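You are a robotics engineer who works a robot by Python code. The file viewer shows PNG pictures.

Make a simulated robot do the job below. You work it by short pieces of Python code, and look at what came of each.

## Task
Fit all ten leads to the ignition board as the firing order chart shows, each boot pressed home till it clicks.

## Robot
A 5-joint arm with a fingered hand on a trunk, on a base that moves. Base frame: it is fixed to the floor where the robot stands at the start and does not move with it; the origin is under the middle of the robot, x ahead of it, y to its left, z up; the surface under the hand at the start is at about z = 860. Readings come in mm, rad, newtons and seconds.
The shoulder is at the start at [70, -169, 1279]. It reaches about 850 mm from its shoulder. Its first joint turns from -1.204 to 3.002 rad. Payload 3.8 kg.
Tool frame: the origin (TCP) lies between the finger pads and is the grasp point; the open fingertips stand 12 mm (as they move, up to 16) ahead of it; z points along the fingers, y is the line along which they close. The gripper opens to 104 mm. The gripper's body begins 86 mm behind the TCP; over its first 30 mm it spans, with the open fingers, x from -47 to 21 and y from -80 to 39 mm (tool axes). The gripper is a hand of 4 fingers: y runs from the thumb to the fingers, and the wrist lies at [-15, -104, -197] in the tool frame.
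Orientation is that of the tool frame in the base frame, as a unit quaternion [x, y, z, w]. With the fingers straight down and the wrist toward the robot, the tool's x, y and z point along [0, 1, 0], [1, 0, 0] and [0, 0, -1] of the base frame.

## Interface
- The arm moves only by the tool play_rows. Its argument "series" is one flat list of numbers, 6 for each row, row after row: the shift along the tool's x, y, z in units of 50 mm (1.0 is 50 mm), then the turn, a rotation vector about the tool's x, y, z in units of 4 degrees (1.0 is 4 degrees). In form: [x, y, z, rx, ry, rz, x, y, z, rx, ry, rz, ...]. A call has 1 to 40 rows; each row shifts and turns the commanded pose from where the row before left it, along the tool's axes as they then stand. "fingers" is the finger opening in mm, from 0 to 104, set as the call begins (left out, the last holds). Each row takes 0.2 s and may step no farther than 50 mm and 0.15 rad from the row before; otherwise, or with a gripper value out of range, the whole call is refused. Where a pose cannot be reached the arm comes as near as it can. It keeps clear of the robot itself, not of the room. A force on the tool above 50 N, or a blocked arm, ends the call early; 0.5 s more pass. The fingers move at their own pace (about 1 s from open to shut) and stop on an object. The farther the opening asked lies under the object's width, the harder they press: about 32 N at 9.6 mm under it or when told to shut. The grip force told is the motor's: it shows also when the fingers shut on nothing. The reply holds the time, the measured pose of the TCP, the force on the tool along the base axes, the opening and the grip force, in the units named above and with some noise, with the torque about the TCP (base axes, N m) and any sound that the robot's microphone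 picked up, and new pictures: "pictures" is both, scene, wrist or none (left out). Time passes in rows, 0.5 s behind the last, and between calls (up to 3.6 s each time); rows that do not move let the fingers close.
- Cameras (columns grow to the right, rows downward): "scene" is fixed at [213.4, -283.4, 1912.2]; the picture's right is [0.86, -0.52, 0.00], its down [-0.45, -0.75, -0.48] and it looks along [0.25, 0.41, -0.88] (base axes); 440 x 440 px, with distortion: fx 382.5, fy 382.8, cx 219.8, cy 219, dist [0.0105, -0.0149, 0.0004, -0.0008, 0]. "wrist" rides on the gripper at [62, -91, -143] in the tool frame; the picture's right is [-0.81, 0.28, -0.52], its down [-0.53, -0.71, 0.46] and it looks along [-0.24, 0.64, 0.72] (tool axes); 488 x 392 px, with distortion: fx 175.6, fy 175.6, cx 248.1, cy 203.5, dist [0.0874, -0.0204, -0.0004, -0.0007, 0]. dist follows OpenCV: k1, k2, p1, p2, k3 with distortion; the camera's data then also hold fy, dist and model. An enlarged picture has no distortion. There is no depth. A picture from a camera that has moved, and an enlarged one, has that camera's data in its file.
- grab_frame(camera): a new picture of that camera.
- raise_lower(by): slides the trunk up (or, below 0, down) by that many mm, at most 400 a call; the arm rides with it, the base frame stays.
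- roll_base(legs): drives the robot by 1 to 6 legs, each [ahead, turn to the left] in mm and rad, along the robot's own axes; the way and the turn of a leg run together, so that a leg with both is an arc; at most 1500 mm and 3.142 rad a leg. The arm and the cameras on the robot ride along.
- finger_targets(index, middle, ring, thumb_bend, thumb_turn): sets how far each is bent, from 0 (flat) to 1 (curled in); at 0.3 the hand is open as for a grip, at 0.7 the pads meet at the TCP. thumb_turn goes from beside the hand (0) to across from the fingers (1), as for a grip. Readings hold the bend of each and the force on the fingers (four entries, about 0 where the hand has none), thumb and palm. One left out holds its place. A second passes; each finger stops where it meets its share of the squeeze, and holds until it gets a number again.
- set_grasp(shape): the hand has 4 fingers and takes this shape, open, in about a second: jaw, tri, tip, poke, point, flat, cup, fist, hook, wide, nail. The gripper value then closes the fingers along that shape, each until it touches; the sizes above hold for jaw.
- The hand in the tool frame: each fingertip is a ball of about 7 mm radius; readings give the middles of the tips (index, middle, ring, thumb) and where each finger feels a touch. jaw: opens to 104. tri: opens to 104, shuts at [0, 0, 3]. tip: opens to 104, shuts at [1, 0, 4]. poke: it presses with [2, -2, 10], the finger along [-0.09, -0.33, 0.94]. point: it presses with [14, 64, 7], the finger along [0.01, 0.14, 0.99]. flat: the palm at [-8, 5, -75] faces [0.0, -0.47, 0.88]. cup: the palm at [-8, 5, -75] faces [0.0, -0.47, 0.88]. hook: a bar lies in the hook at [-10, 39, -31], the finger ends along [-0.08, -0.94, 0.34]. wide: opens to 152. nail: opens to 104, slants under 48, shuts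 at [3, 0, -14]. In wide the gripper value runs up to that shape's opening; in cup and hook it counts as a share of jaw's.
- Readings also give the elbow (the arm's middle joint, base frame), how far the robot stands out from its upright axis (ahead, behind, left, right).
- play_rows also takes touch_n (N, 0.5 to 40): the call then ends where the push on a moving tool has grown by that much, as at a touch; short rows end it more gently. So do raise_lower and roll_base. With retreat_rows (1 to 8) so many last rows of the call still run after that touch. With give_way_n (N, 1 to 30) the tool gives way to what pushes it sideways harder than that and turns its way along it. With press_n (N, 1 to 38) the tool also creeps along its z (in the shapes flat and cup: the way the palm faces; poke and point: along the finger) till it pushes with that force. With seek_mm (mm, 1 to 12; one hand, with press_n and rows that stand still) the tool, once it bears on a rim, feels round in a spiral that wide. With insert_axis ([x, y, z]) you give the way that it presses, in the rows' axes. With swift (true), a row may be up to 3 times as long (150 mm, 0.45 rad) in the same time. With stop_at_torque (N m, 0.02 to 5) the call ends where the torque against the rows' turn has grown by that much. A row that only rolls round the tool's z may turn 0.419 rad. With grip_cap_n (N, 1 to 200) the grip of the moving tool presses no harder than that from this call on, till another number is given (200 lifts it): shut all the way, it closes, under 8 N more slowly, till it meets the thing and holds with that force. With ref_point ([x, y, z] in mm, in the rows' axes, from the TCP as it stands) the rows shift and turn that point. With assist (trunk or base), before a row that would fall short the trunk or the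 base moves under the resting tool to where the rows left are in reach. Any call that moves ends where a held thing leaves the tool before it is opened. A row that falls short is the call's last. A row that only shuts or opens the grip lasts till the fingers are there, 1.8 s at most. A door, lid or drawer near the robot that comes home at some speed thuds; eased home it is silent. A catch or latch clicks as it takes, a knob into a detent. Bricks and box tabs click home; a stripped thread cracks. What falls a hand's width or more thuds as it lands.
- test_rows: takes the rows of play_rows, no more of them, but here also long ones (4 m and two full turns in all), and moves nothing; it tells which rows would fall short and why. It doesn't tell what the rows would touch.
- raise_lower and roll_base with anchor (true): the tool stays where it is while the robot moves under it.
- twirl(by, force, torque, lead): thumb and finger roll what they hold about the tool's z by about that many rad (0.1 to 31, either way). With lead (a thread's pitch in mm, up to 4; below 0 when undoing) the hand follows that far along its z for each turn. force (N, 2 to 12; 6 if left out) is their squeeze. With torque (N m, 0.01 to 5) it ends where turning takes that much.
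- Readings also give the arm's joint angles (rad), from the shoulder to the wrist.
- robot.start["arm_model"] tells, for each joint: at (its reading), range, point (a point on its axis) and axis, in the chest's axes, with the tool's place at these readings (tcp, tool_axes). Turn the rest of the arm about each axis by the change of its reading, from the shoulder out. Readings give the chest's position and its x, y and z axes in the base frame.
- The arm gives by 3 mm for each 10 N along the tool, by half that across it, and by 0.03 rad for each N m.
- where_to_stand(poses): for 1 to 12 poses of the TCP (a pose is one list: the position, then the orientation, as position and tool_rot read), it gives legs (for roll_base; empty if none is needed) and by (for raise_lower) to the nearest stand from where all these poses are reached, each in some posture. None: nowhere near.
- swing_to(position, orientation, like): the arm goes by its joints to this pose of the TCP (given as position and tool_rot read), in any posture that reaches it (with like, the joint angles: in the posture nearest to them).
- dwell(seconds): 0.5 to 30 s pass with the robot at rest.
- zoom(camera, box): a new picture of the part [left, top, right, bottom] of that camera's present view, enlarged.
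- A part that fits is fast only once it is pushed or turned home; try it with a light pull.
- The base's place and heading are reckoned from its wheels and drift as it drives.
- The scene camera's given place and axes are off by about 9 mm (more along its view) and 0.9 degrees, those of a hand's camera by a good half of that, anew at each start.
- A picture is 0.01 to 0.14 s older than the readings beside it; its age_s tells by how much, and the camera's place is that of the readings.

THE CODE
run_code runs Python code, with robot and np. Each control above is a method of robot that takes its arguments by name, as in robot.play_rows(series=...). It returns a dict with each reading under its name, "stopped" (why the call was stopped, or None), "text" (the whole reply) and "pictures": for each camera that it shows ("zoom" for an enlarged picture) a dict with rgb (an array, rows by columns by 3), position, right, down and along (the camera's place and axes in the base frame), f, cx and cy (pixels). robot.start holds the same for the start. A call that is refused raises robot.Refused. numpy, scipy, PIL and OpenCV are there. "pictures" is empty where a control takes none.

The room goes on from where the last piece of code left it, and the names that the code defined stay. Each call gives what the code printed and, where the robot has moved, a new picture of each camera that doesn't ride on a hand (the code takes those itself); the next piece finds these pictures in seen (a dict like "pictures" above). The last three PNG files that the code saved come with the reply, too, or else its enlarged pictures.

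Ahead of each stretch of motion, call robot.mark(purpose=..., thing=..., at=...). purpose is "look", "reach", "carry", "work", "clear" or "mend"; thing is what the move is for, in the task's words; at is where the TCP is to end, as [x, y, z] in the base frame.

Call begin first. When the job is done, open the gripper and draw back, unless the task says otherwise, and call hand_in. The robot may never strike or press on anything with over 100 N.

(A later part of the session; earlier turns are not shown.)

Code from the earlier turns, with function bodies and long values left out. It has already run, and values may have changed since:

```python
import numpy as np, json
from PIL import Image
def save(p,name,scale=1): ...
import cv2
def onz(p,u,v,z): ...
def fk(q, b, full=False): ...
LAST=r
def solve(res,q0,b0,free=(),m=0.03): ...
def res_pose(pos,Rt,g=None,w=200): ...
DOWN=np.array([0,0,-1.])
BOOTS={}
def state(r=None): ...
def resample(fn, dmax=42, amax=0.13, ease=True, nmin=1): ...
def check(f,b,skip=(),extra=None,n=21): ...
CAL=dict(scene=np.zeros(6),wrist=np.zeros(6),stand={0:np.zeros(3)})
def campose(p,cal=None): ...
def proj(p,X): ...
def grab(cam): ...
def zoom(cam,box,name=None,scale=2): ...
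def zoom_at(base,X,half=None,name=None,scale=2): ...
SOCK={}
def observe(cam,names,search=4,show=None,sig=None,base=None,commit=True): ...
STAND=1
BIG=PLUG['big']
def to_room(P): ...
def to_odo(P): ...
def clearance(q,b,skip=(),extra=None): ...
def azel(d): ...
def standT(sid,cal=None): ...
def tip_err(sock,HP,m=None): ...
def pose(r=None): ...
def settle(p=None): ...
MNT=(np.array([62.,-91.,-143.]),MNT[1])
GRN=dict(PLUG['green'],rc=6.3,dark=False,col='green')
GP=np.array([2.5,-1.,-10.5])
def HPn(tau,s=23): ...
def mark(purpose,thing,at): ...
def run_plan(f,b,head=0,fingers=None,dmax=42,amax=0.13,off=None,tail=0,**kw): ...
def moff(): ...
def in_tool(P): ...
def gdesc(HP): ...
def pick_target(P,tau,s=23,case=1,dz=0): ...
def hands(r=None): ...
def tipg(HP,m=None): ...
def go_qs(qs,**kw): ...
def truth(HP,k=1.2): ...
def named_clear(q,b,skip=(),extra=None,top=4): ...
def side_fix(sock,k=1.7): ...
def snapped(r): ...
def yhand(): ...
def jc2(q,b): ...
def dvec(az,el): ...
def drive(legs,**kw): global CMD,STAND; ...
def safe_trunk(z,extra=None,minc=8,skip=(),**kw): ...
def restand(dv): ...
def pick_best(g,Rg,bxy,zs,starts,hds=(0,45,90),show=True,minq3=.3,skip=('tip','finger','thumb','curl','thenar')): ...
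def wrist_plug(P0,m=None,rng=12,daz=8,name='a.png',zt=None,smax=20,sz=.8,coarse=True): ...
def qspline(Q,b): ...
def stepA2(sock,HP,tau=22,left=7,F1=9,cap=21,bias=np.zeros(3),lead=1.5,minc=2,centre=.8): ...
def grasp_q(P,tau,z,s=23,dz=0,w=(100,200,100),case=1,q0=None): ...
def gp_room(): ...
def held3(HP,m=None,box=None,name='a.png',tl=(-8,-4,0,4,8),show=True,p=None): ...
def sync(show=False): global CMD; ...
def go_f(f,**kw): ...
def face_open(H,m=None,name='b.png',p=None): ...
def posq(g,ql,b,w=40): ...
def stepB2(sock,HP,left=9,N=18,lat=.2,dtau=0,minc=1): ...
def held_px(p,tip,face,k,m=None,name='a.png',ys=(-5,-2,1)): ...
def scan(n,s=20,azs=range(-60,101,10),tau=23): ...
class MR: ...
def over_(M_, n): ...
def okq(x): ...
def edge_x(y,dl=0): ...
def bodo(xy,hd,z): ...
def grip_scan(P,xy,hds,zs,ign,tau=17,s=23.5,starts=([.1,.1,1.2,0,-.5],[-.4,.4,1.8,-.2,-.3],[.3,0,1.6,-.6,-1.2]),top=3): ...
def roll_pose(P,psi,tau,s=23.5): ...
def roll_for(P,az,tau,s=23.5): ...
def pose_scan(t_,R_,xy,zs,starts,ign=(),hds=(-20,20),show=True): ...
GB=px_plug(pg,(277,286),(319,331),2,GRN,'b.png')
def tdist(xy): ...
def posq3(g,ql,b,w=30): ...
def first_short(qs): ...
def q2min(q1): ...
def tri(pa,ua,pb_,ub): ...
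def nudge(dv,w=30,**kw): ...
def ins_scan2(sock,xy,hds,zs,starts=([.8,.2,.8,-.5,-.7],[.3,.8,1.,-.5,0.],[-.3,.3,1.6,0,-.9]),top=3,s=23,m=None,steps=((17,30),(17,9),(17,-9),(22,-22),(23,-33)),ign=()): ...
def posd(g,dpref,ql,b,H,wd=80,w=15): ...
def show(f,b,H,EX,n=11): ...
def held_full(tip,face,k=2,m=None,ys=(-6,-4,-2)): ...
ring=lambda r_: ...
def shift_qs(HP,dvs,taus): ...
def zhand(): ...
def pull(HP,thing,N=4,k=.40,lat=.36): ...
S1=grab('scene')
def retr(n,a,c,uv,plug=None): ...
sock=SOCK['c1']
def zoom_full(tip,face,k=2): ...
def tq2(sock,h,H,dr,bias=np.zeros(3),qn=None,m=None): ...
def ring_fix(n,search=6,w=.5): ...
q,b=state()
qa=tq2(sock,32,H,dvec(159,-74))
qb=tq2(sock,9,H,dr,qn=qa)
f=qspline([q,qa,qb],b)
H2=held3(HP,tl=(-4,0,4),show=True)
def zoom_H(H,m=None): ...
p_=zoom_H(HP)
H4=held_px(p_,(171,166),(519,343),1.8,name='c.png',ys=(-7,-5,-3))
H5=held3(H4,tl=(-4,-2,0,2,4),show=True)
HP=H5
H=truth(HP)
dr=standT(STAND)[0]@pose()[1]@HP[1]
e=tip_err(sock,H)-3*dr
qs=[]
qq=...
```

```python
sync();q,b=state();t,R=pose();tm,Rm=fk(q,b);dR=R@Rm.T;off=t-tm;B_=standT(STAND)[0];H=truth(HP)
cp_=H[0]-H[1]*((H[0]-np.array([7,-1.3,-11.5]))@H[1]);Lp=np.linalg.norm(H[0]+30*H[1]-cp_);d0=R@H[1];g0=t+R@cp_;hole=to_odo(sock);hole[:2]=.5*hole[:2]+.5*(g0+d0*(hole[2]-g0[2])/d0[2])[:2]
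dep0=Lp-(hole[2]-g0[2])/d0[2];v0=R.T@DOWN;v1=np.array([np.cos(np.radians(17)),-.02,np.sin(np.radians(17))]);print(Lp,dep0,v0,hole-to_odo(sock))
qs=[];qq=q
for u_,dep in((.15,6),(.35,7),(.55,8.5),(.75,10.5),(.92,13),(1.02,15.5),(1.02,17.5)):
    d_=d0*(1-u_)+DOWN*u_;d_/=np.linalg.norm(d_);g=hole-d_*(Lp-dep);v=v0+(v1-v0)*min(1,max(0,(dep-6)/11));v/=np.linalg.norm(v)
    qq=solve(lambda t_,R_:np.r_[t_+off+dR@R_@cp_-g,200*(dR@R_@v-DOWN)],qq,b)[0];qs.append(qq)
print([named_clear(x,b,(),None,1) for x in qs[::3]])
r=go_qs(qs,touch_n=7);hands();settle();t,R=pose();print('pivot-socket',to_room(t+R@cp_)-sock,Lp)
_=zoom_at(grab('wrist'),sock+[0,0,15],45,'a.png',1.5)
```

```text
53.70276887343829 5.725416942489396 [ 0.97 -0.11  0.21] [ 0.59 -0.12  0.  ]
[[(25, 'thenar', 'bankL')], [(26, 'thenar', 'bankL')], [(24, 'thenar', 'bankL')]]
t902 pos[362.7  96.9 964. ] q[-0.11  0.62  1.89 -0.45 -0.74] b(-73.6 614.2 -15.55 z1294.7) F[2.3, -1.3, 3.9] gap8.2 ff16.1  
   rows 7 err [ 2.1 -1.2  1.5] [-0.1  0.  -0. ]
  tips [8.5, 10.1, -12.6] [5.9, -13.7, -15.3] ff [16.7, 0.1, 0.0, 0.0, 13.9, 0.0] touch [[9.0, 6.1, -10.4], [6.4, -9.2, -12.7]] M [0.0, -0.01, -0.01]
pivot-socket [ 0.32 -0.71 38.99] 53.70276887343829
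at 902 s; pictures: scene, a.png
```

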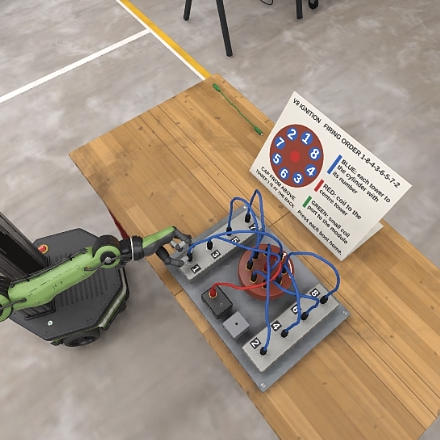

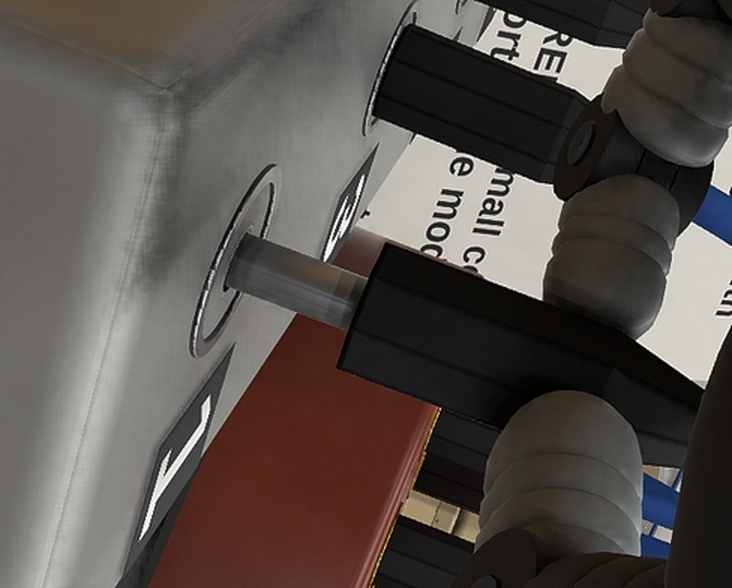

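```python
t,R=pose();v=R.T@DOWN;Hs=(cp_+v*(Lp-30),v,HP[2]);HP=held3((Hs[0]-1.2*(Hs[0]-MNT[0])/np.linalg.norm(Hs[0]-MNT[0]),v,HP[2]),tl=(-3,0,3),show=False,name='b.png')
print(tip_err(sock,truth(HP)),azel(standT(STAND)[0]@pose()[1]@HP[1]))
if abs(np.degrees(np.arccos(HP[1]@v)))<5:
    r=stepA2(sock,HP,tau=22,bias=-.8*yhand()+.8*zhand(),left=8)
    _=zoom_at(grab('wrist'),sock+[0,0,15],45,'a.png',1.5)
```

```text
held s 28.1 axis-GP [ 0.2  0.2 -0.7] mid -1.8 tau 16.6 dy -0.038 tip [58.31 -2.95  5.45] n 2
[  0.74  -1.8  -14.65] (np.float64(-167.48126317217762), np.float64(-88.99442757435172))
gh [ 1.73 -1.58 43.45] clear [(25, 'thenar', 'bankL'), (25, 'thenar', 'bankL'), (24, 'thenar', 'bankL'), (24, 'thenar', 'bankL'), (23, 'thenar', 'bankL'), (21, 'thenar', 'bankL')]
t904 pos[357.7  99.2 956.7] q[-0.09  0.59  1.91 -0.58 -0.69] b(-74.0 614.0 -15.55 z1294.9) F[3.8, -2.6, 9.8] gap7.7 ff21.4  ['mean force: [2.56, -2.74, 10.37]']
   rows 8 err [0.7 1.9 4.7] [-0.  -0.2  0.3]
  tips [4.9, 11.6, -13.4] [4.7, -12.9, -15.6] ff [18.9, 0.0, 0.1, 0.0, 16.6, 0.0] touch [[4.3, 7.3, -10.8], [5.0, -9.2, -10.5]] M [0.06, 0.05, -0.02]
  grip pt [ 0.38  0.88 36.4 ] s 28.1
  moment at pin [0.1  0.13] shift [ 1.5 -1.2]
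at 904 s; pictures: scene, b.png, a.png
```

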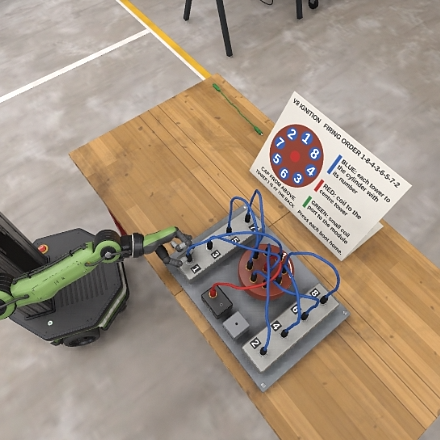

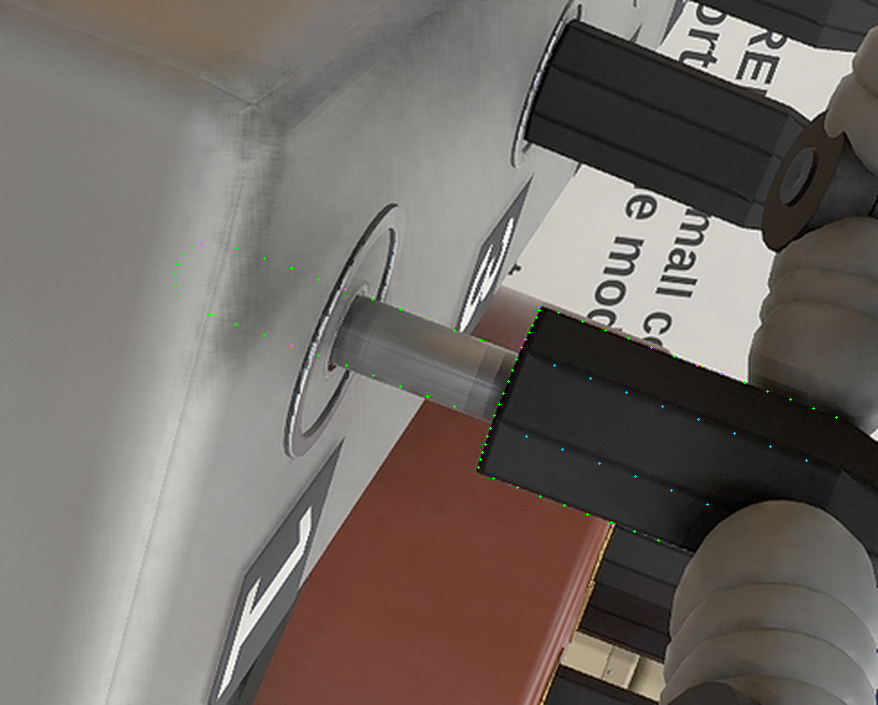

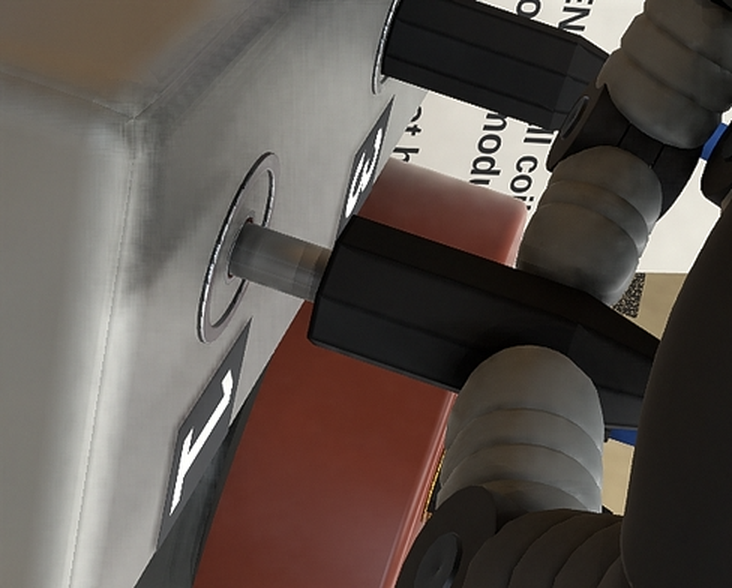

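```python
_sf=side_fix
def side_fix(sock,k=1.7): return _sf(sock,k)+XTRA
XTRA=zhand()*1.0
try: r=stepB2(sock,HP,left=11.5,N=18,dtau=0)
finally: XTRA=np.zeros(3)
print(snapped(r),[l for l in r['text'].split('\n') if 'heard' in l])
_=zoom_at(grab('wrist'),sock+[0,0,15],45,'a.png',1.5)
```

```text
moment at pin [0.1  0.13] shift [ 1.5 -1.2]
clear (14, 'thenar', 'bankL') tau 21.937426601205622
t906 pos[358.6  96.9 945. ] q[-0.09  0.57  1.86 -0.53 -0.72] b(-74.4 616.0 -15.55 z1294.2) F[2.2, 0.2, 15.2] gap7.8 ff20.8  ['mean force: [2.26, 0.07, 14.77]', 'heard: snap']
   rows 10 err [0.9 2.3 8.2] [-0.3 -0.3  0.3]
  tips [4.9, 11.6, -13.4] [3.9, -13.2, -15.0] ff [19.9, 0.1, 0.0, 0.1, 17.8, 0.0] touch [[5.0, 6.0, -8.5], [4.8, -9.1, -11.1]] M [0.14, 0.06, -0.02]
  grip pt [-0.56 -1.13 24.55] s 28.1
  moment at pin [-0.01  0.07] shift [0.9 0.2]
True ['heard: snap']
at 906 s; pictures: scene, a.png
```

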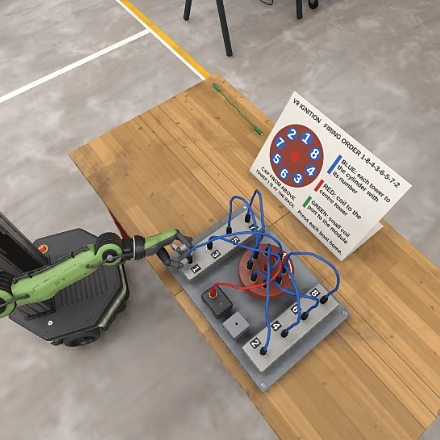

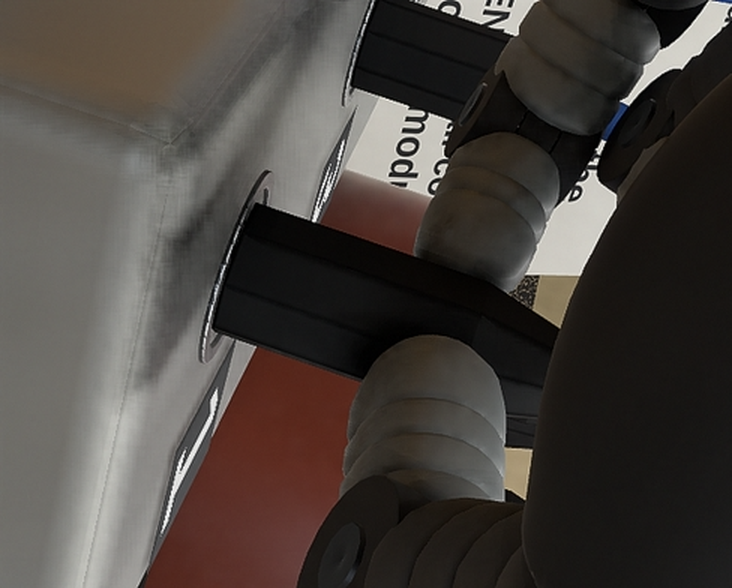

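```python
r=pull(HP,'lead 1 at cylinder 1',k=.55,lat=.25)
_=zoom_at(grab('wrist'),sock+[0,0,15],45,'a.png',1.5)
ps=zoom('scene',[165,175,360,370]);save(ps,'b.png',2)
```

```text
t908 pos[359.   96.7 945.4] q[-0.08  0.57  1.87 -0.56 -0.72] b(-74.1 614.3 -15.55 z1293.7) F[-1.2, 4.4, -2.1] gap7.5 ff20.6  ['mean force: [-0.43, 3.88, -1.75]']
   rows 6 err [-1.8  1.  -1.8] [-0.2  0.2 -0.1]
t908 pos[359.2  96.7 945.7] q[-0.08  0.57  1.88 -0.56 -0.72] b(-72.3 613.4 -15.57 z1294.6) F[-2.3, 1.5, -3.6] gap7.4 ff20.7  ['mean force: [-2.23, 1.62, -3.97]']
   rows 4 err [-1.7 -0.8 -2.9] [ 0.2  0.1 -0. ]
moved [ 1.3  -0.42  1.3 ]
at 908 s; pictures: scene, a.png, b.png
```

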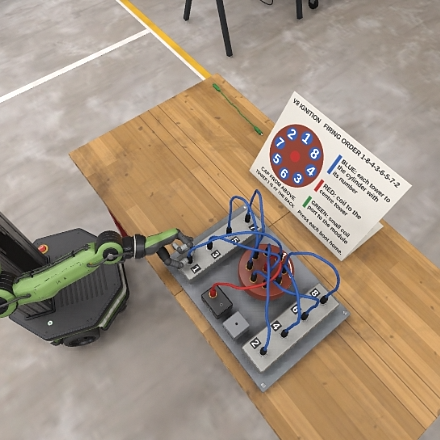

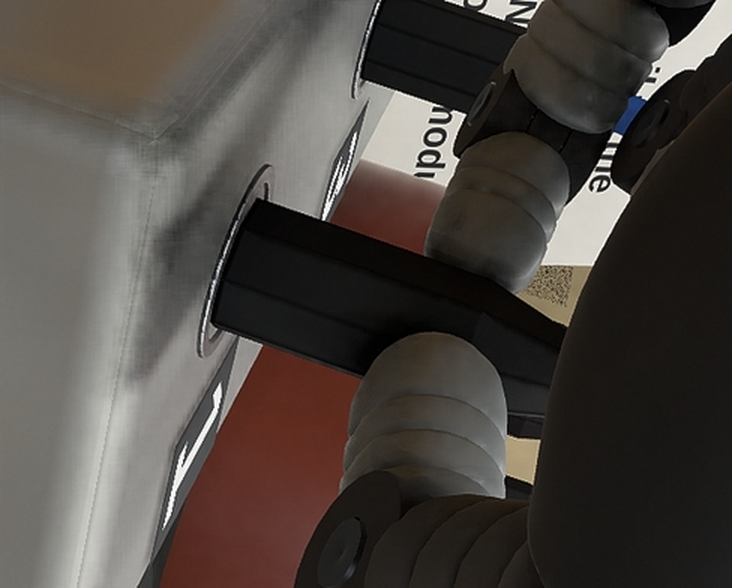

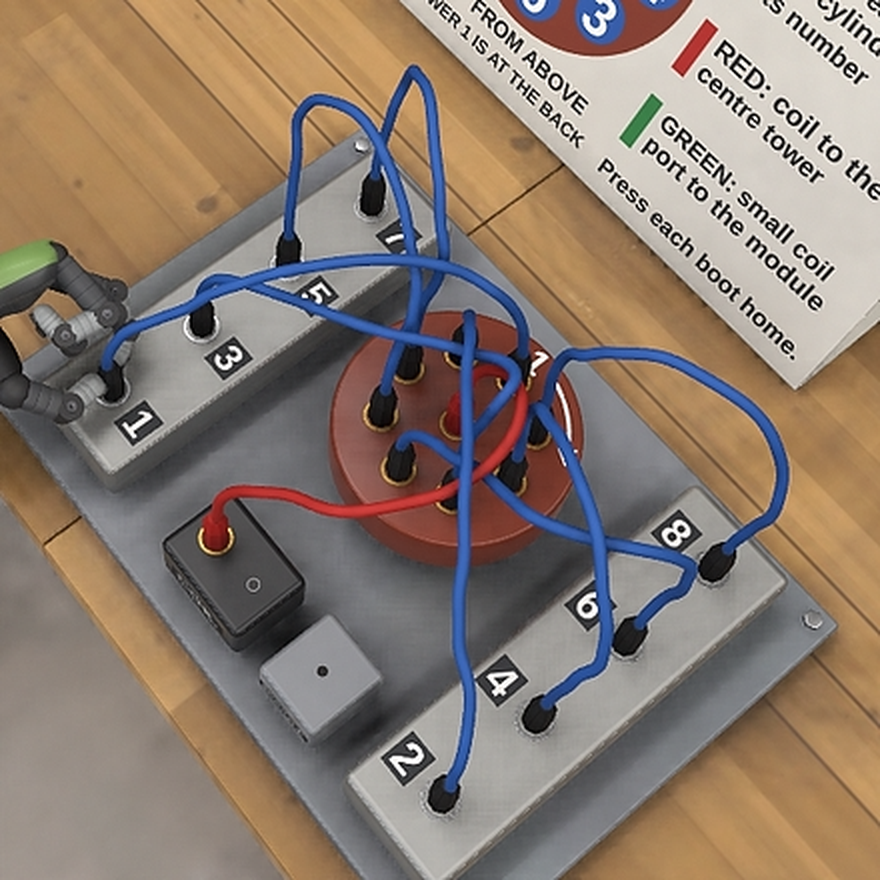

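```python
BOOTS['c1']=SOCK['c1'].copy()
retr('L1c','c1','t1',[(108,372),(112,340),(140,322),(190,308),(230,285),(300,267),(380,260),(450,268),(500,295),(522,335),(520,360)])
retr('Rc','coil','tc',[(216,515),(222,495),(260,492),(310,503),(355,511),(420,503),(470,482),(505,445),(521,405),(510,377),(482,370),(460,382),(455,405)])
scan('gc',s=23,azs=range(20,66,5),tau=24);scan('gc',s=23,azs=range(20,66,5),tau=29)
BOOTS['gc']=SOCK['gc'].copy();scan('gm',s=23,azs=range(-10,66,5),tau=24);BOOTS.pop('gc')
GST=((21,30),(21,8),(23,-4),(26,-12))
for xy in((27,-204),(-60,-300),(-150,-300),(-200,-200),(-100,-420),(0,-420)):
    print('stand',xy);o=ins_scan2(SOCK['gc'],xy,range(30,91,10),(1260,1320,1400,1470),starts=([-.5,.8,1.5,.4,-.8],),top=4,m=GRN,steps=GST)
```

```text
top 1080 rms 1.6
L1c [[346, 116, 962], [357, 109, 1004], [380, 95, 1039], [413, 79, 1065], [451, 61, 1079], [490, 41, 1078], [524, 19, 1061], [547, -1, 1029], [555, -12, 987]]
top 1089 rms 7.7
Rc [[354, 1, 962], [352, -5, 1006], [355, -21, 1047], [373, -48, 1077], [408, -71, 1089], [451, -70, 1083], [483, -47, 1063], [503, -26, 1030], [509, -18, 987]]
gc 20:-2tip/bootcoil 25:1tip/bootcoil 30:4tip/bootcoil 35:7tip/bootcoil 40:9thenar/mod 45:9thenar/mod 50:9thenar/mod 55:4cam/bankR 60:0cam/bootc2 65:-11cam/bootc2
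gc 20:-2tip/bootcoil 25:1tip/bootcoil 30:4tip/bootcoil 35:7tip/bootcoil 40:9tip/bootcoil 45:11tip/bootcoil 50:13tip/bootcoil 55:13cam/bootc2 60:0cam/bootc2 65:-12cam/bootc2
gm -10:1finger/bootgc -5:4finger/bootgc 0:5finger/bootgc 5:8finger/bootgc 10:11finger/bootgc 15:14tip/bootgc 20:16thenar/mod 25:15thenar/bankR 30:12thenar/bankR 35:11thenar/bankR 40:10thenar/bankR 45:9thenar/bankR 50:9thenar/bankR 55:9thenar/bankR 60:4thenar/bootc2 65:-2cuff/cordL2c
stand (27, -204)
     hd 70 z 1470 [-0.81  0.33  1.78  0.26 -1.04] zaz [46, 43, 41, 39] (9, 'thenar', 'mod') sv72
     hd 60 z 1400 [-0.8   0.15  2.1  -0.09 -1.17] zaz [29, 27, 25, 24] (1, 'tip', 'bootcoil') sv73
     hd 60 z 1470 [-0.7   0.09  1.82  0.1  -1.21] zaz [24, 23, 23, 22] (0, 'tip', 'bootcoil') sv73
     hd 70 z 1400 [-0.96  0.64  2.    0.24 -0.91] zaz [75, 62, 57, 53] (-9, 'cam', 'bootc2') sv64
stand (-60, -300)
     hd 70 z 1400 [-0.62  0.62  1.91 -0.03 -0.75] zaz [55, 48, 44, 41] (9, 'thenar', 'mod') sv60
     hd 70 z 1470 [-0.51  0.41  1.66  0.07 -0.91] zaz [40, 38, 36, 34] (7, 'tip', 'bootcoil') sv68
     hd 60 z 1400 [-0.42  0.21  1.95 -0.31 -1.08] zaz [24, 23, 22, 21] (0, 'tip', 'bootcoil') sv74
     hd 60 z 1320 [-0.43  0.31  2.23 -0.58 -0.99] zaz [25, 25, 23, 21] (0, 'tip', 'bootcoil') sv64
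stand (-150, -300)
     hd 70 z 1470 [-0.41  0.58  1.47  0.16 -0.72] zaz [40, 37, 35, 32] (6, 'tip', 'bootcoil') sv63
     hd 70 z 1400 [-0.55  0.83  1.68  0.16 -0.55] zaz [57, 50, 46, 42] (6, 'cam', 'bootc2') sv57
     hd 60 z 1400 [-0.31  0.43  1.79 -0.28 -0.85] zaz [23, 22, 21, 19] (-2, 'tip', 'bootcoil') sv68
     hd 60 z 1320 [-0.33  0.59  2.06 -0.52 -0.69] zaz [27, 25, 23, 19] (-2, 'tip', 'bootcoil') sv51
stand (-200, -200)
     hd 70 z 1470 [-0.56  0.79  1.23  0.61 -0.59] zaz [53, 48, 44, 42] (9, 'thenar', 'mod') sv64
     hd 60 z 1400 [-0.55  0.86  1.64  0.21 -0.52] zaz [48, 41, 37, 33] (7, 'tip', 'bootcoil') sv57
     hd 60 z 1470 [-0.41  0.6   1.44  0.19 -0.7 ] zaz [31, 28, 25, 22] (0, 'tip', 'bootcoil') sv62
     hd 50 z 1400 [-0.3   0.47  1.77 -0.26 -0.81] zaz [13, 13, 11, 8] (-8, 'tip', 'bootcoil') sv67
stand (-100, -420)
     hd 80 z 1470 [-0.3   0.52  1.43  0.07 -0.76] zaz [44, 43, 41, 38] (9, 'thenar', 'mod') sv64
     hd 80 z 1400 [-0.42  0.71  1.69 -0.04 -0.59] zaz [55, 50, 47, 43] (9, 'thenar', 'mod') sv55
     hd 70 z 1400 [-0.19  0.35  1.72 -0.33 -0.91] zaz [29, 29, 28, 26] (3, 'tip', 'bootcoil') sv73
     hd 70 z 1470 [-0.13  0.28  1.44 -0.1  -0.99] zaz [29, 29, 28, 26] (3, 'tip', 'bootcoil') sv72
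stand (0, -420)
     hd 80 z 1470 [-0.37  0.31  1.61 -0.04 -0.97] zaz [44, 43, 42, 40] (9, 'thenar', 'mod') sv71
     hd 80 z 1400 [-0.44  0.43  1.89 -0.23 -0.87] zaz [48, 47, 45, 42] (9, 'thenar', 'mod') sv67
     hd 70 z 1400 [-0.28  0.1   1.86 -0.37 -1.18] zaz [31, 31, 31, 30] (5, 'tip', 'bootcoil') sv77
     hd 70 z 1470 [-0.24  0.08  1.58 -0.13 -1.21] zaz [31, 31, 30, 29] (5, 'tip', 'bootcoil') sv75
at 908 s; pictures: none, as the robot has not moved
```

```python
sync();q,b=state();B_=standT(STAND)[0];th=CAL['stand'][STAND][2];bxy=to_room(np.r_[b[:2],0])[:2];LEG=np.array([250,682.]);rv=bxy-LEG;Rr=np.linalg.norm(rv);a0=np.arctan2(rv[1],rv[0])%(2*np.pi);print(bxy,Rr,np.degrees(a0),np.degrees(th))
for dth in(62,70,78):
    a_=a0-np.radians(dth);xy=LEG+Rr*np.array([np.cos(a_),np.sin(a_)]);print(dth,xy.round(),'hd room %.0f'%np.degrees(a_-np.pi/2),'odo %.0f'%np.degrees(a_-np.pi/2-th),round(tdist(xy)))
    g,Rg=pick_target(GB,21,23);o=pick_best(g,Rg,to_odo(np.r_[xy,0.])[:2],(1190,1220,1250,1280),([-.85,1.6,1.2,.3,2.2],),hds=(35,),minq3=.25)
```

```text
[-98.57 606.25] 356.7064800715399 192.26141209932294 2.100050141030923
62 [ 19. 954.] hd room 40 odo 38 294
   z 1190 hd 42 [-0.87  1.64  0.91  0.49  2.4 ] sv53 [(30, 'palm', 'table'), (242, 'wrist', 'chart')]
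   z 1220 hd 48 [-0.86  1.5   0.8   0.54  2.33] sv48 [(30, 'palm', 'table'), (243, 'wrist', 'chart')]
   z 1250 hd 56 [-0.82  1.32  0.58  0.66  2.26] sv46 [(30, 'palm', 'table'), (243, 'wrist', 'chart')]
70 [ 60. 984.] hd room 32 odo 30 300
   z 1190 hd 34 [-0.86  1.71  1.08  0.41  2.36] sv56 [(30, 'palm', 'table'), (242, 'wrist', 'chart')]
   z 1220 hd 39 [-0.85  1.59  1.01  0.43  2.3 ] sv50 [(30, 'palm', 'table'), (243, 'wrist', 'chart')]
   z 1250 hd 44 [-0.84  1.46  0.91  0.48  2.23] sv46 [(30, 'palm', 'table'), (244, 'wrist', 'chart')]
   z 1280 hd 51 [-0.81  1.3   0.73  0.57  2.17] sv44 [(30, 'palm', 'table'), (245, 'wrist', 'chart')]
78 [ 103. 1007.] hd room 24 odo 22 307
   z 1190 hd 27 [-0.84  1.76  1.24  0.34  2.32] sv54 [(30, 'palm', 'table'), (243, 'wrist', 'chart')]
   z 1220 hd 31 [-0.85  1.65  1.19  0.35  2.26] sv51 [(30, 'palm', 'table'), (244, 'wrist', 'chart')]
   z 1250 hd 35 [-0.84  1.53  1.11  0.37  2.19] sv47 [(30, 'palm', 'table'), (244, 'wrist', 'chart')]
   z 1280 hd 40 [-0.83  1.4   1.    0.42  2.13] sv44 [(30, 'palm', 'table'), (245, 'fore', 'chart')]
at 908 s; pictures: scene
```

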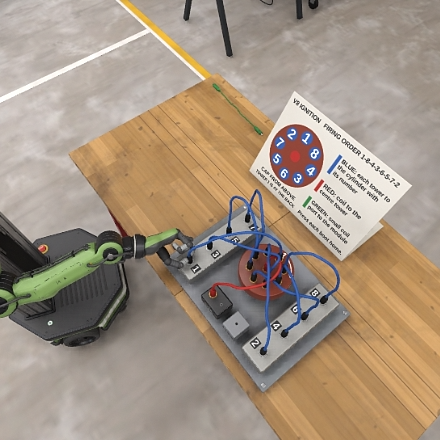

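```python
def sim_legs(b,legs,n=20):
    x=b.copy();out=[x.copy()]
    for L_,a_ in legs:
        for i in range(n): h_=x[2]+a_/n/2;x[:2]+=L_/n*np.array([np.cos(h_),np.sin(h_)]);x[2]+=a_/n;out.append(x.copy())
    return out
def leg_dist(bs):
    Pq=np.array([to_room(np.r_[x[:2],0])[:2] for x in bs]);return np.hypot(np.maximum(np.maximum(226-Pq[:,0],Pq[:,0]-275),0),np.maximum(np.maximum(655-Pq[:,1],Pq[:,1]-703),0))
print(onz(S1,133.1,257.2,0),onz(S1,139.5,254.2,0))
R_=np.radians;legs=[[0,R_(112)-th-b[2]],[170,R_(-32)],[310,R_(-48)],[45,0]];bs=sim_legs(b,legs);be=bs[-1];print(to_room(np.r_[be[:2],0]),np.degrees(be[2]),leg_dist(bs)[20::6].round(),min(tdist(to_room(np.r_[x[:2],0])[:2]) for x in bs))
g,Rg=pick_target(GB,21,23);qg,bg,e=solve(res_pose(g,Rg,GP),[-.85,1.6,1.2,.3,2.2],np.r_[be[:3],1220],[3],m=.06);print(qg,bg,e,jc2(qg,bg))
g0=to_room(fk(q,b)[0]+fk(q,b)[1]@GP);zh=B_@fk(q,b)[1][:,2]*[1,1,0];zh/=np.linalg.norm(zh);Hn=HPn(22)
q1=posd(g0-zh*22+[0,0,10],DOWN,q,b,Hn);q2=posd(g0-zh*70+[5,10,55],DOWN,q1,b,Hn,30)
f=qspline([q,q1,q2],b);show(f,b,Hn,None,6);print(min(clearance(q2,x) for x in bs));run_plan(f,b,head=1,off=moff(),dmax=30,dry=True)
bh=be.copy();qp=qg.copy();f2=qspline([q2,(q2+qp)/2,qp],bh);show(f2,bh,Hn,None,7)
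```

```text
[220.82 663.94   0.  ] [258.02 662.33   0.  ]
[  90.39 1046.55   -0.13] 29.89994985896902 [328. 340. 346. 349. 351. 355. 360. 364. 365. 367. 369.] 296.04112509090436
[-0.84  1.69  1.03  0.51  2.28] [ 132.67 1046.48    0.52 1187.71] 1.887982373648281e-06 60.346644865356424
0.00 [347. 114. 948.] [-0.08  0.57  1.88 -0.56 -0.72] z -61 d [ 42. -89.] [(1, 'curl', 'bootc1'), (5, 'curl', 'cordL1c')]
0.20 [339. 129. 955.] [-0.12  0.58  1.95 -0.6  -0.72] z -60 d [ 19. -90.] [(12, 'tip', 'bootc1'), (16, 'tip', 'cordL1c')]
0.40 [332. 143. 964.] [-0.15  0.59  2.01 -0.62 -0.73] z -59 d [-50. -90.] [(23, 'tip', 'bootc1'), (28, 'tip', 'cordL1c')]
0.60 [327. 157. 976.] [-0.17  0.59  2.08 -0.65 -0.73] z -57 d [-38. -89.] [(37, 'tip', 'bootc1'), (42, 'tip', 'cordL1c')]
0.80 [323. 171. 989.] [-0.19  0.6   2.14 -0.66 -0.72] z -55 d [-27. -88.] [(54, 'tip', 'bootc1'), (56, 'tip', 'cordL1c')]
1.00 [ 318.  185. 1003.] [-0.21  0.61  2.2  -0.68 -0.72] z -54 d [-20. -87.] [(72, 'tip', 'bootc1'), (72, 'tip', 'cordL1c')]
(71.7, 'tip', 'bootc1')
6 every row is in reach
0.00 [ 683. 1048. 1003.] [-0.21  0.61  2.2  -0.68 -0.72] z -8 d [ 26. -87.] [(94, 'elbow', 'table'), (401, 'elbow', 'chart')]
0.17 [ 697. 1000.  941.] [-0.31  0.77  2.03 -0.5  -0.27] z -9 d [125. -75.] [(122, 'elbow', 'table'), (359, 'elbow', 'chart')]
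0.33 [706. 939. 896.] [-0.4   0.93  1.85 -0.32  0.18] z -7 d [127. -59.] [(125, 'tip', 'table'), (326, 'elbow', 'chart')]
0.50 [716. 871. 873.] [-0.5   1.11  1.66 -0.13  0.66] z -2 d [123. -43.] [(57, 'thumb', 'table'), (319, 'upper', 'chart')]
0.67 [730. 801. 878.] [-0.61  1.29  1.46  0.08  1.18] z 15 d [117. -27.] [(6, 'tip', 'table'), (315, 'fore', 'chart')]
0.83 [753. 744. 914.] [-0.73  1.49  1.25  0.29  1.72] z 62 d [108. -13.] [(46, 'tip', 'table'), (281, 'fore', 'chart')]
1.00 [787. 715. 973.] [-0.84  1.69  1.03  0.51  2.28] z 94 d [94. -1.] [(109, 'tip', 'table'), (243, 'wrist', 'chart')]
at 908 s; pictures: scene
```

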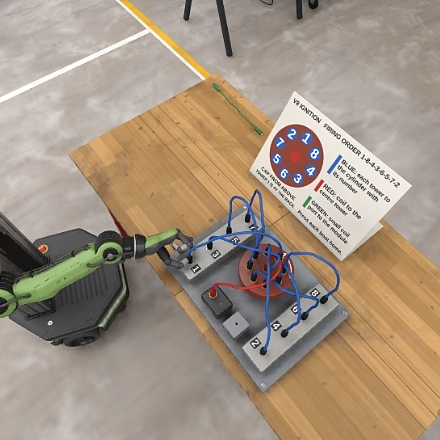

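```python
mark('clear','let go of lead 1',fk(q2,b)[0]);go_f(f,head=2,fingers=24,dmax=30);q,b=state()
legs=[[-35,R_(108)-th-b[2]],[195,R_(-28)],[315,R_(-47)],[60,0]];bs=sim_legs(b,legs);be=bs[-1];print(to_room(np.r_[be[:2],0]),np.degrees(be[2]),leg_dist(bs)[::7].round(),min(clearance(q,x) for x in bs))
qg,bg,e=solve(res_pose(g,Rg,GP),qg,np.r_[be[:3],1220],[3],m=.06);print(qg,bg,e)
if leg_dist(bs)[12:].min()>335 and e<1:
    mark('reach',"the green lead's left boot",fk(qg,bg)[0]);drive(legs);sync();save(grab('wrist'),'c.png',2)
```

```text
t912 pos[ 335.9  170.4 1001.2] q[-0.21  0.6   2.2  -0.68 -0.73] b(-72.1 613.5 -15.55 z1294.6) F[0.3, 0.9, 0.1] gap24.3 ff0.0  
   rows 7 err [ 0.2  1.5 -0.3] [ 0.2  0.  -0.2]
[  87.96 1065.85   -0.13] 30.899949858969006 [328. 340. 349. 352. 361. 364. 366. 371. 377. 381. 383. 386.] (71.8, 'tip', 'bootc1')
[-0.85  1.66  0.94  0.6   2.27] [ 130.95 1065.86    0.54 1182.5 ] 1.0043111283829732e-06
t922 pos[ 727.9 1073.8 1001.5] q[-0.21  0.61  2.2  -0.68 -0.72] b(123.3 1073.8 31.84 z1294.6) F[-0.8, -0.1, 0.3] gap24.3 ff0.1
at 922 s; pictures: scene, c.png
```

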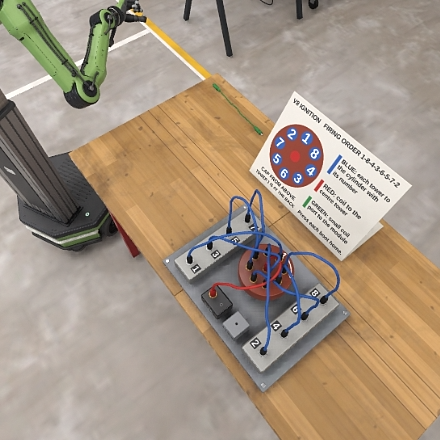

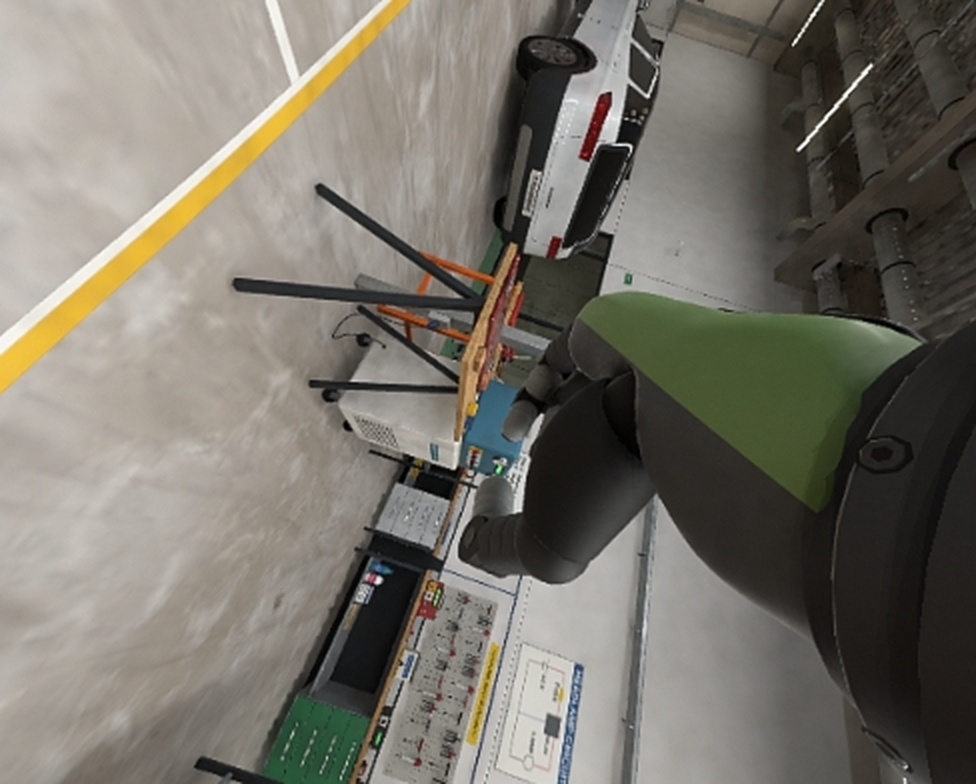

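```python
q,b=state();t,R=pose();ft=np.array(LAST['fingertips']);Pf=to_room(t+ft@R.T);print(proj(S1,Pf))
ph=zoom('scene',[100,0,160,60]);im=cv2.resize(ph['rgb'],None,fx=2,fy=2,interpolation=cv2.INTER_CUBIC)
for uv in proj(ph,Pf): cv2.circle(im,tuple((uv*2).astype(int)),5,(255,0,0),-1)
Image.fromarray(im).save('a.png')
g,Rg=pick_target(GB,21,23);qg,bg,e=solve(res_pose(g,Rg,GP),qg,np.r_[b[:3],1220],[3],m=.06);print(qg,bg,e,jc2(qg,bg))
qv1=posq([700,930,985],q+(qg-q)*.33,b,25);qv2=posq([745,800,975],q+(qg-q)*.7,b,25);f=qspline([q,qv1,qv2,qg],b);show(f,b,Hn,None,9);run_plan(f,b,off=moff(),dmax=40,amax=.13,dry=True)
```

```text
[[139.28   8.25]
 [133.34   7.8 ]
 [132.09   4.22]
 [142.22  14.28]]
[-0.85  1.66  0.86  0.66  2.28] [ 123.3  1073.8     0.56 1170.98] 1.1297394186547836e-06 64.03100447644378
0.00 [ 672. 1095. 1002.] [-0.21  0.61  2.2  -0.68 -0.72] z -6 d [ 28. -87.] [(107, 'elbow', 'table'), (437, 'elbow', 'chart')]
0.12 [ 668. 1011.  982.] [-0.34  0.92  2.25 -0.93 -0.39] z -21 d [-138.  -79.] [(157, 'elbow', 'table'), (369, 'elbow', 'chart')]
0.25 [678. 952. 985.] [-0.45  1.19  2.24 -1.03 -0.07] z -32 d [-145.  -75.] [(195, 'tip', 'table'), (339, 'upper', 'chart')]
0.38 [714. 929. 978.] [-0.53  1.37  2.09 -0.84  0.26] z -32 d [-172.  -75.] [(168, 'tip', 'table'), (332, 'upper', 'chart')]
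0.50 [756. 915. 957.] [-0.57  1.47  1.79 -0.33  0.59] z -19 d [149. -65.] [(132, 'tip', 'table'), (333, 'upper', 'chart')]
0.62 [767. 876. 952.] [-0.6   1.5   1.43  0.28  0.95] z 8 d [141. -43.] [(97, 'tip', 'table'), (335, 'upper', 'chart')]
0.75 [751. 817. 968.] [-0.65  1.53  1.12  0.74  1.34] z 57 d [136. -20.] [(95, 'tip', 'table'), (302, 'fore', 'chart')]
0.88 [753. 762. 981.] [-0.74  1.58  0.94  0.84  1.79] z 94 d [121.  -5.] [(114, 'tip', 'table'), (255, 'wrist', 'chart')]
1.00 [787. 715. 990.] [-0.85  1.66  0.86  0.66  2.28] z 94 d [94. -1.] [(125, 'tip', 'table'), (243, 'wrist', 'chart')]
23 every row is in reach
at 922 s; pictures: scene, a.png
```

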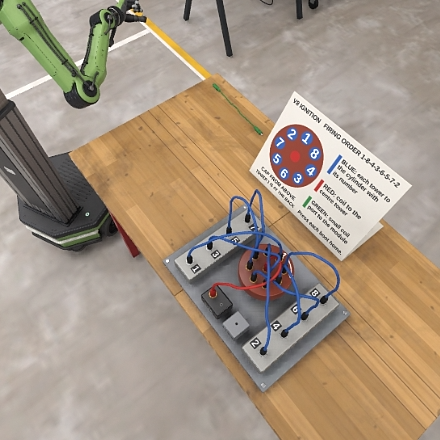

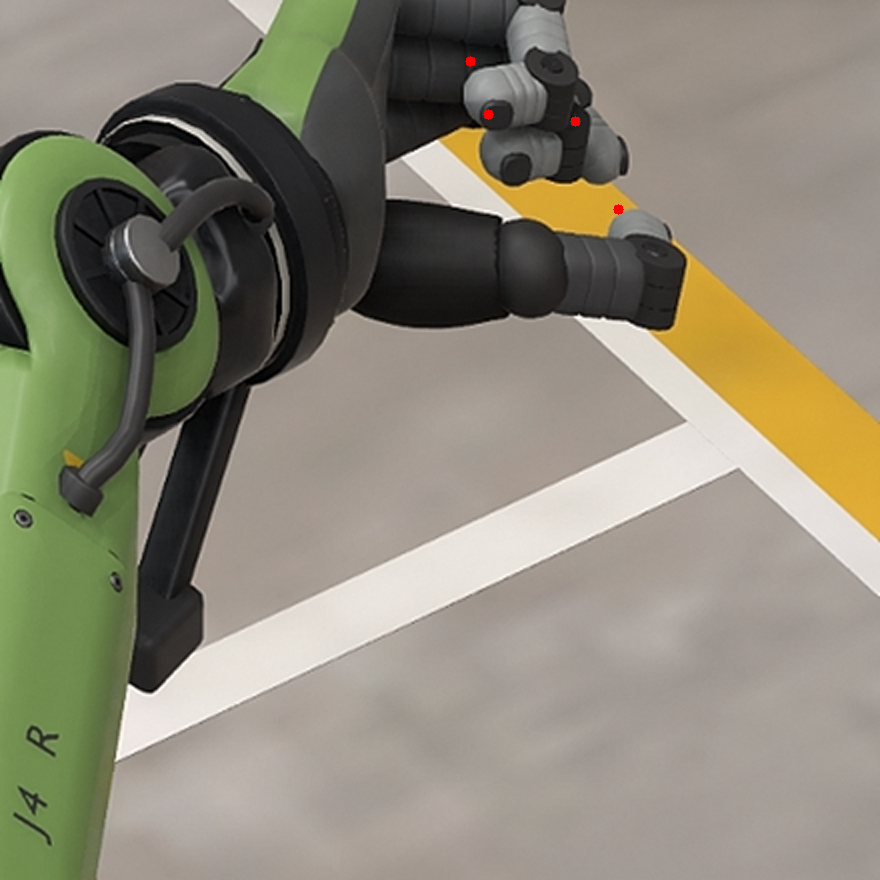

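```python
ob=[onz(ph,u/2,v/2,Pf[i,2]) for i,(u,v) in((0,(600,155)),(3,(637,238)),(2,(492,95)),(1,(506,152)))];e=np.mean([o_-Pf[i] for o_,i in zip(ob,(0,3,2,1))],0);print(e);restand(e)
g,Rg=pick_target(GB,21,23);qg,bg,e=solve(res_pose(g,Rg,GP),qg,np.r_[b[:3],1220],[3],m=.06);print(qg,bg,e,jc2(qg,bg))
qm=q+(qg-q)*.55;tm_,Rm_=fk(qm,b);gm_=to_room(tm_+Rm_@GP);qv=posq([gm_[0],gm_[1],950],qm,b,25);f=qspline([q,qv,qg],b);show(f,b,Hn,None,7);c=check(f,b)
if c[0][0][0]>45 and run_plan(f,b,off=moff(),dmax=40,amax=.13,dry=True):
    mark('reach',"the green lead's left boot",fk(qg,bg)[0]);go_f(f,dmax=40,amax=.13,fingers=22);save(grab('wrist'),'c.png',2)
    P=wrist_plug(GB,GRN,rng=16)
```

```text
[ -1.43 -15.64   0.  ]
[-0.85  1.67  0.92  0.6   2.29] [ 123.3  1073.8     0.56 1177.99] 2.702571875503192e-07 62.35705695927192
0.00 [ 671. 1080. 1002.] [-0.21  0.61  2.2  -0.68 -0.72] z -6 d [ 28. -87.] [(100, 'elbow', 'table'), (421, 'elbow', 'chart')]
0.17 [ 701. 1032.  958.] [-0.34  0.88  1.94 -0.2  -0.29] z 4 d [109. -79.] [(149, 'elbow', 'table'), (358, 'elbow', 'chart')]
0.33 [711. 970. 935.] [-0.46  1.14  1.69  0.22  0.15] z 17 d [138. -65.] [(111, 'cam', 'table'), (325, 'upper', 'chart')]
0.50 [715. 902. 936.] [-0.57  1.36  1.45  0.54  0.62] z 30 d [151. -46.] [(100, 'tip', 'table'), (314, 'upper', 'chart')]
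0.67 [725. 839. 949.] [-0.68  1.52  1.25  0.7   1.14] z 50 d [146. -25.] [(80, 'tip', 'table'), (319, 'elbow', 'chart')]
0.83 [749. 778. 963.] [-0.77  1.61  1.08  0.7   1.7 ] z 92 d [125. -10.] [(96, 'tip', 'table'), (277, 'wrist', 'chart')]
1.00 [787. 715. 983.] [-0.85  1.67  0.92  0.6   2.29] z 94 d [94. -1.] [(118, 'tip', 'table'), (243, 'wrist', 'chart')]
21 every row is in reach
t926 pos[821.1 704.9 969.5] q[-0.85  1.67  0.92  0.61  2.28] b(125.6 1073.0 31.83 z1293.5) F[0.6, -0.6, -0.8] gap22.2 ff0.0  
   rows 21 err [ 1.2 -1.8 -2.5] [ 0.  -0.1 -0.2]
face [791.38 734.41 865.2 ] az 94.2 el -2.3 score 0.91 fit 47/50 0.10 moved [ 5.85 -3.56 -0.85] u [-0.3   0.02  0.95]
at 926 s; pictures: scene, c.png, a.png
```

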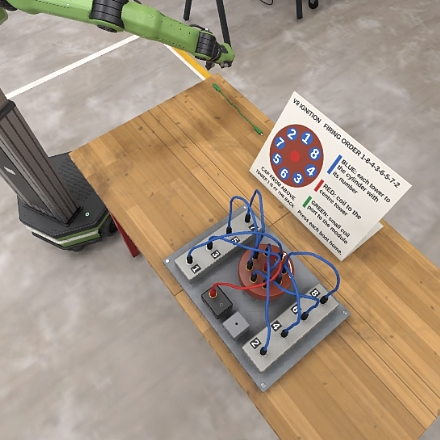

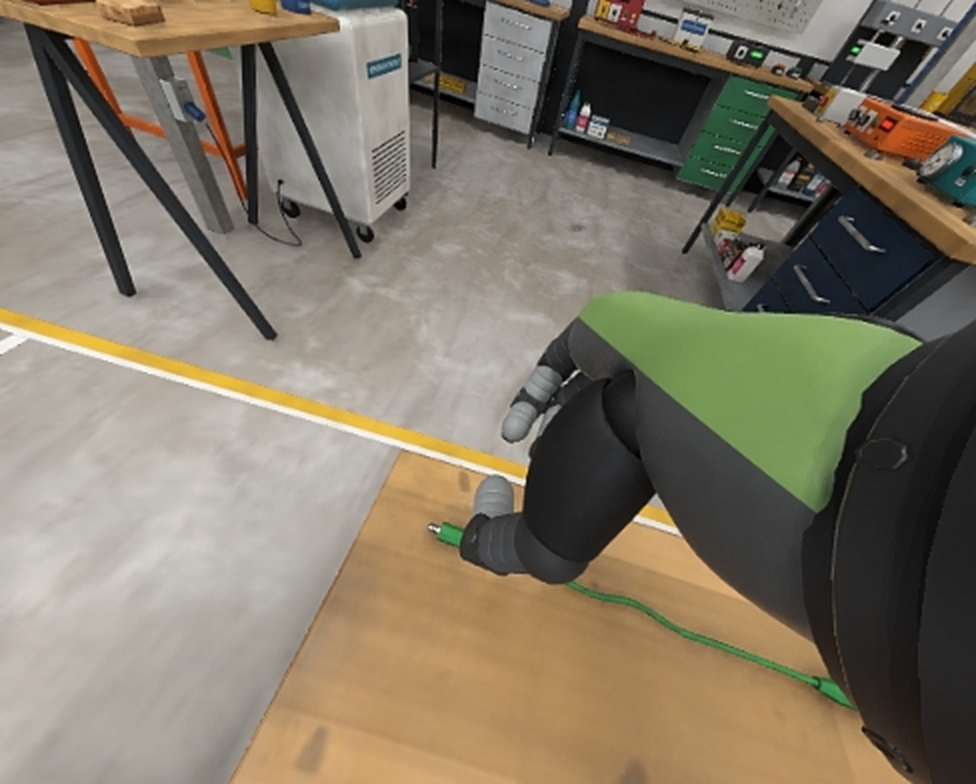

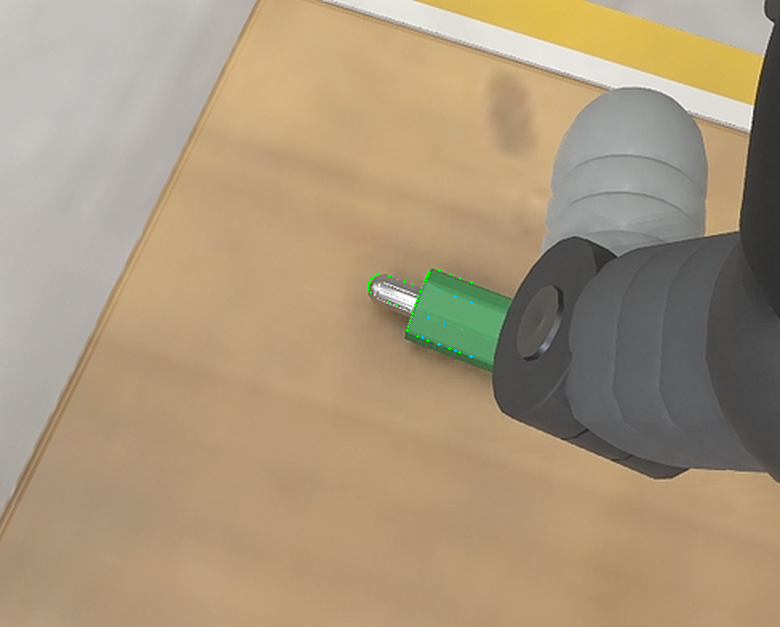

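```python
restand(GB[0]-P[0]);q,b=state();safe_trunk(b[3]-(gp_room()[2]-866-30));sync()
P=wrist_plug(GB,GRN,rng=6);print(gp_room(),gdesc(in_tool(P)))
z=state()[1][3]
for zz in(z,z-15,z-30): x=grasp_q(P,21,zz,s=23,dz=0)
```

```text
trunk (31, 'tip', 'table')
t928 pos[821.8 706.  886.4] q[-0.85  1.67  0.92  0.61  2.28] b(123.7 1073.8 31.83 z1209.6) F[-0.2, -0.2, 1.2] gap22.2 ff0.1  
face [783.04 738.03 866.76] az 92.8 el -1.7 score 0.90 fit 55/61 0.12 moved [-2.49  0.07  0.71] u [-0.12  0.02  0.99]
[782.07 717.03 896.97] s 21.8 axis-GP [-11.4   2.   27.3] mid 0.0 tau 22.6 dy 0.032
1209.6 [-0.82  1.61  1.01  0.43  2.26] tau 22 dy -0.06 roll 2.2 [(6, 'tip', 'table'), (260, 'wrist', 'chart')]
1194.6 [-0.84  1.64  0.97  0.51  2.29] tau 22 dy -0.03 roll 1.0 [(4, 'tip', 'table'), (253, 'wrist', 'chart')]
1179.6 [-0.85  1.67  0.92  0.59  2.3 ] tau 23 dy 0.00 roll -0.1 [(3, 'tip', 'table'), (247, 'wrist', 'chart')]
at 928 s; pictures: scene, a.png
```

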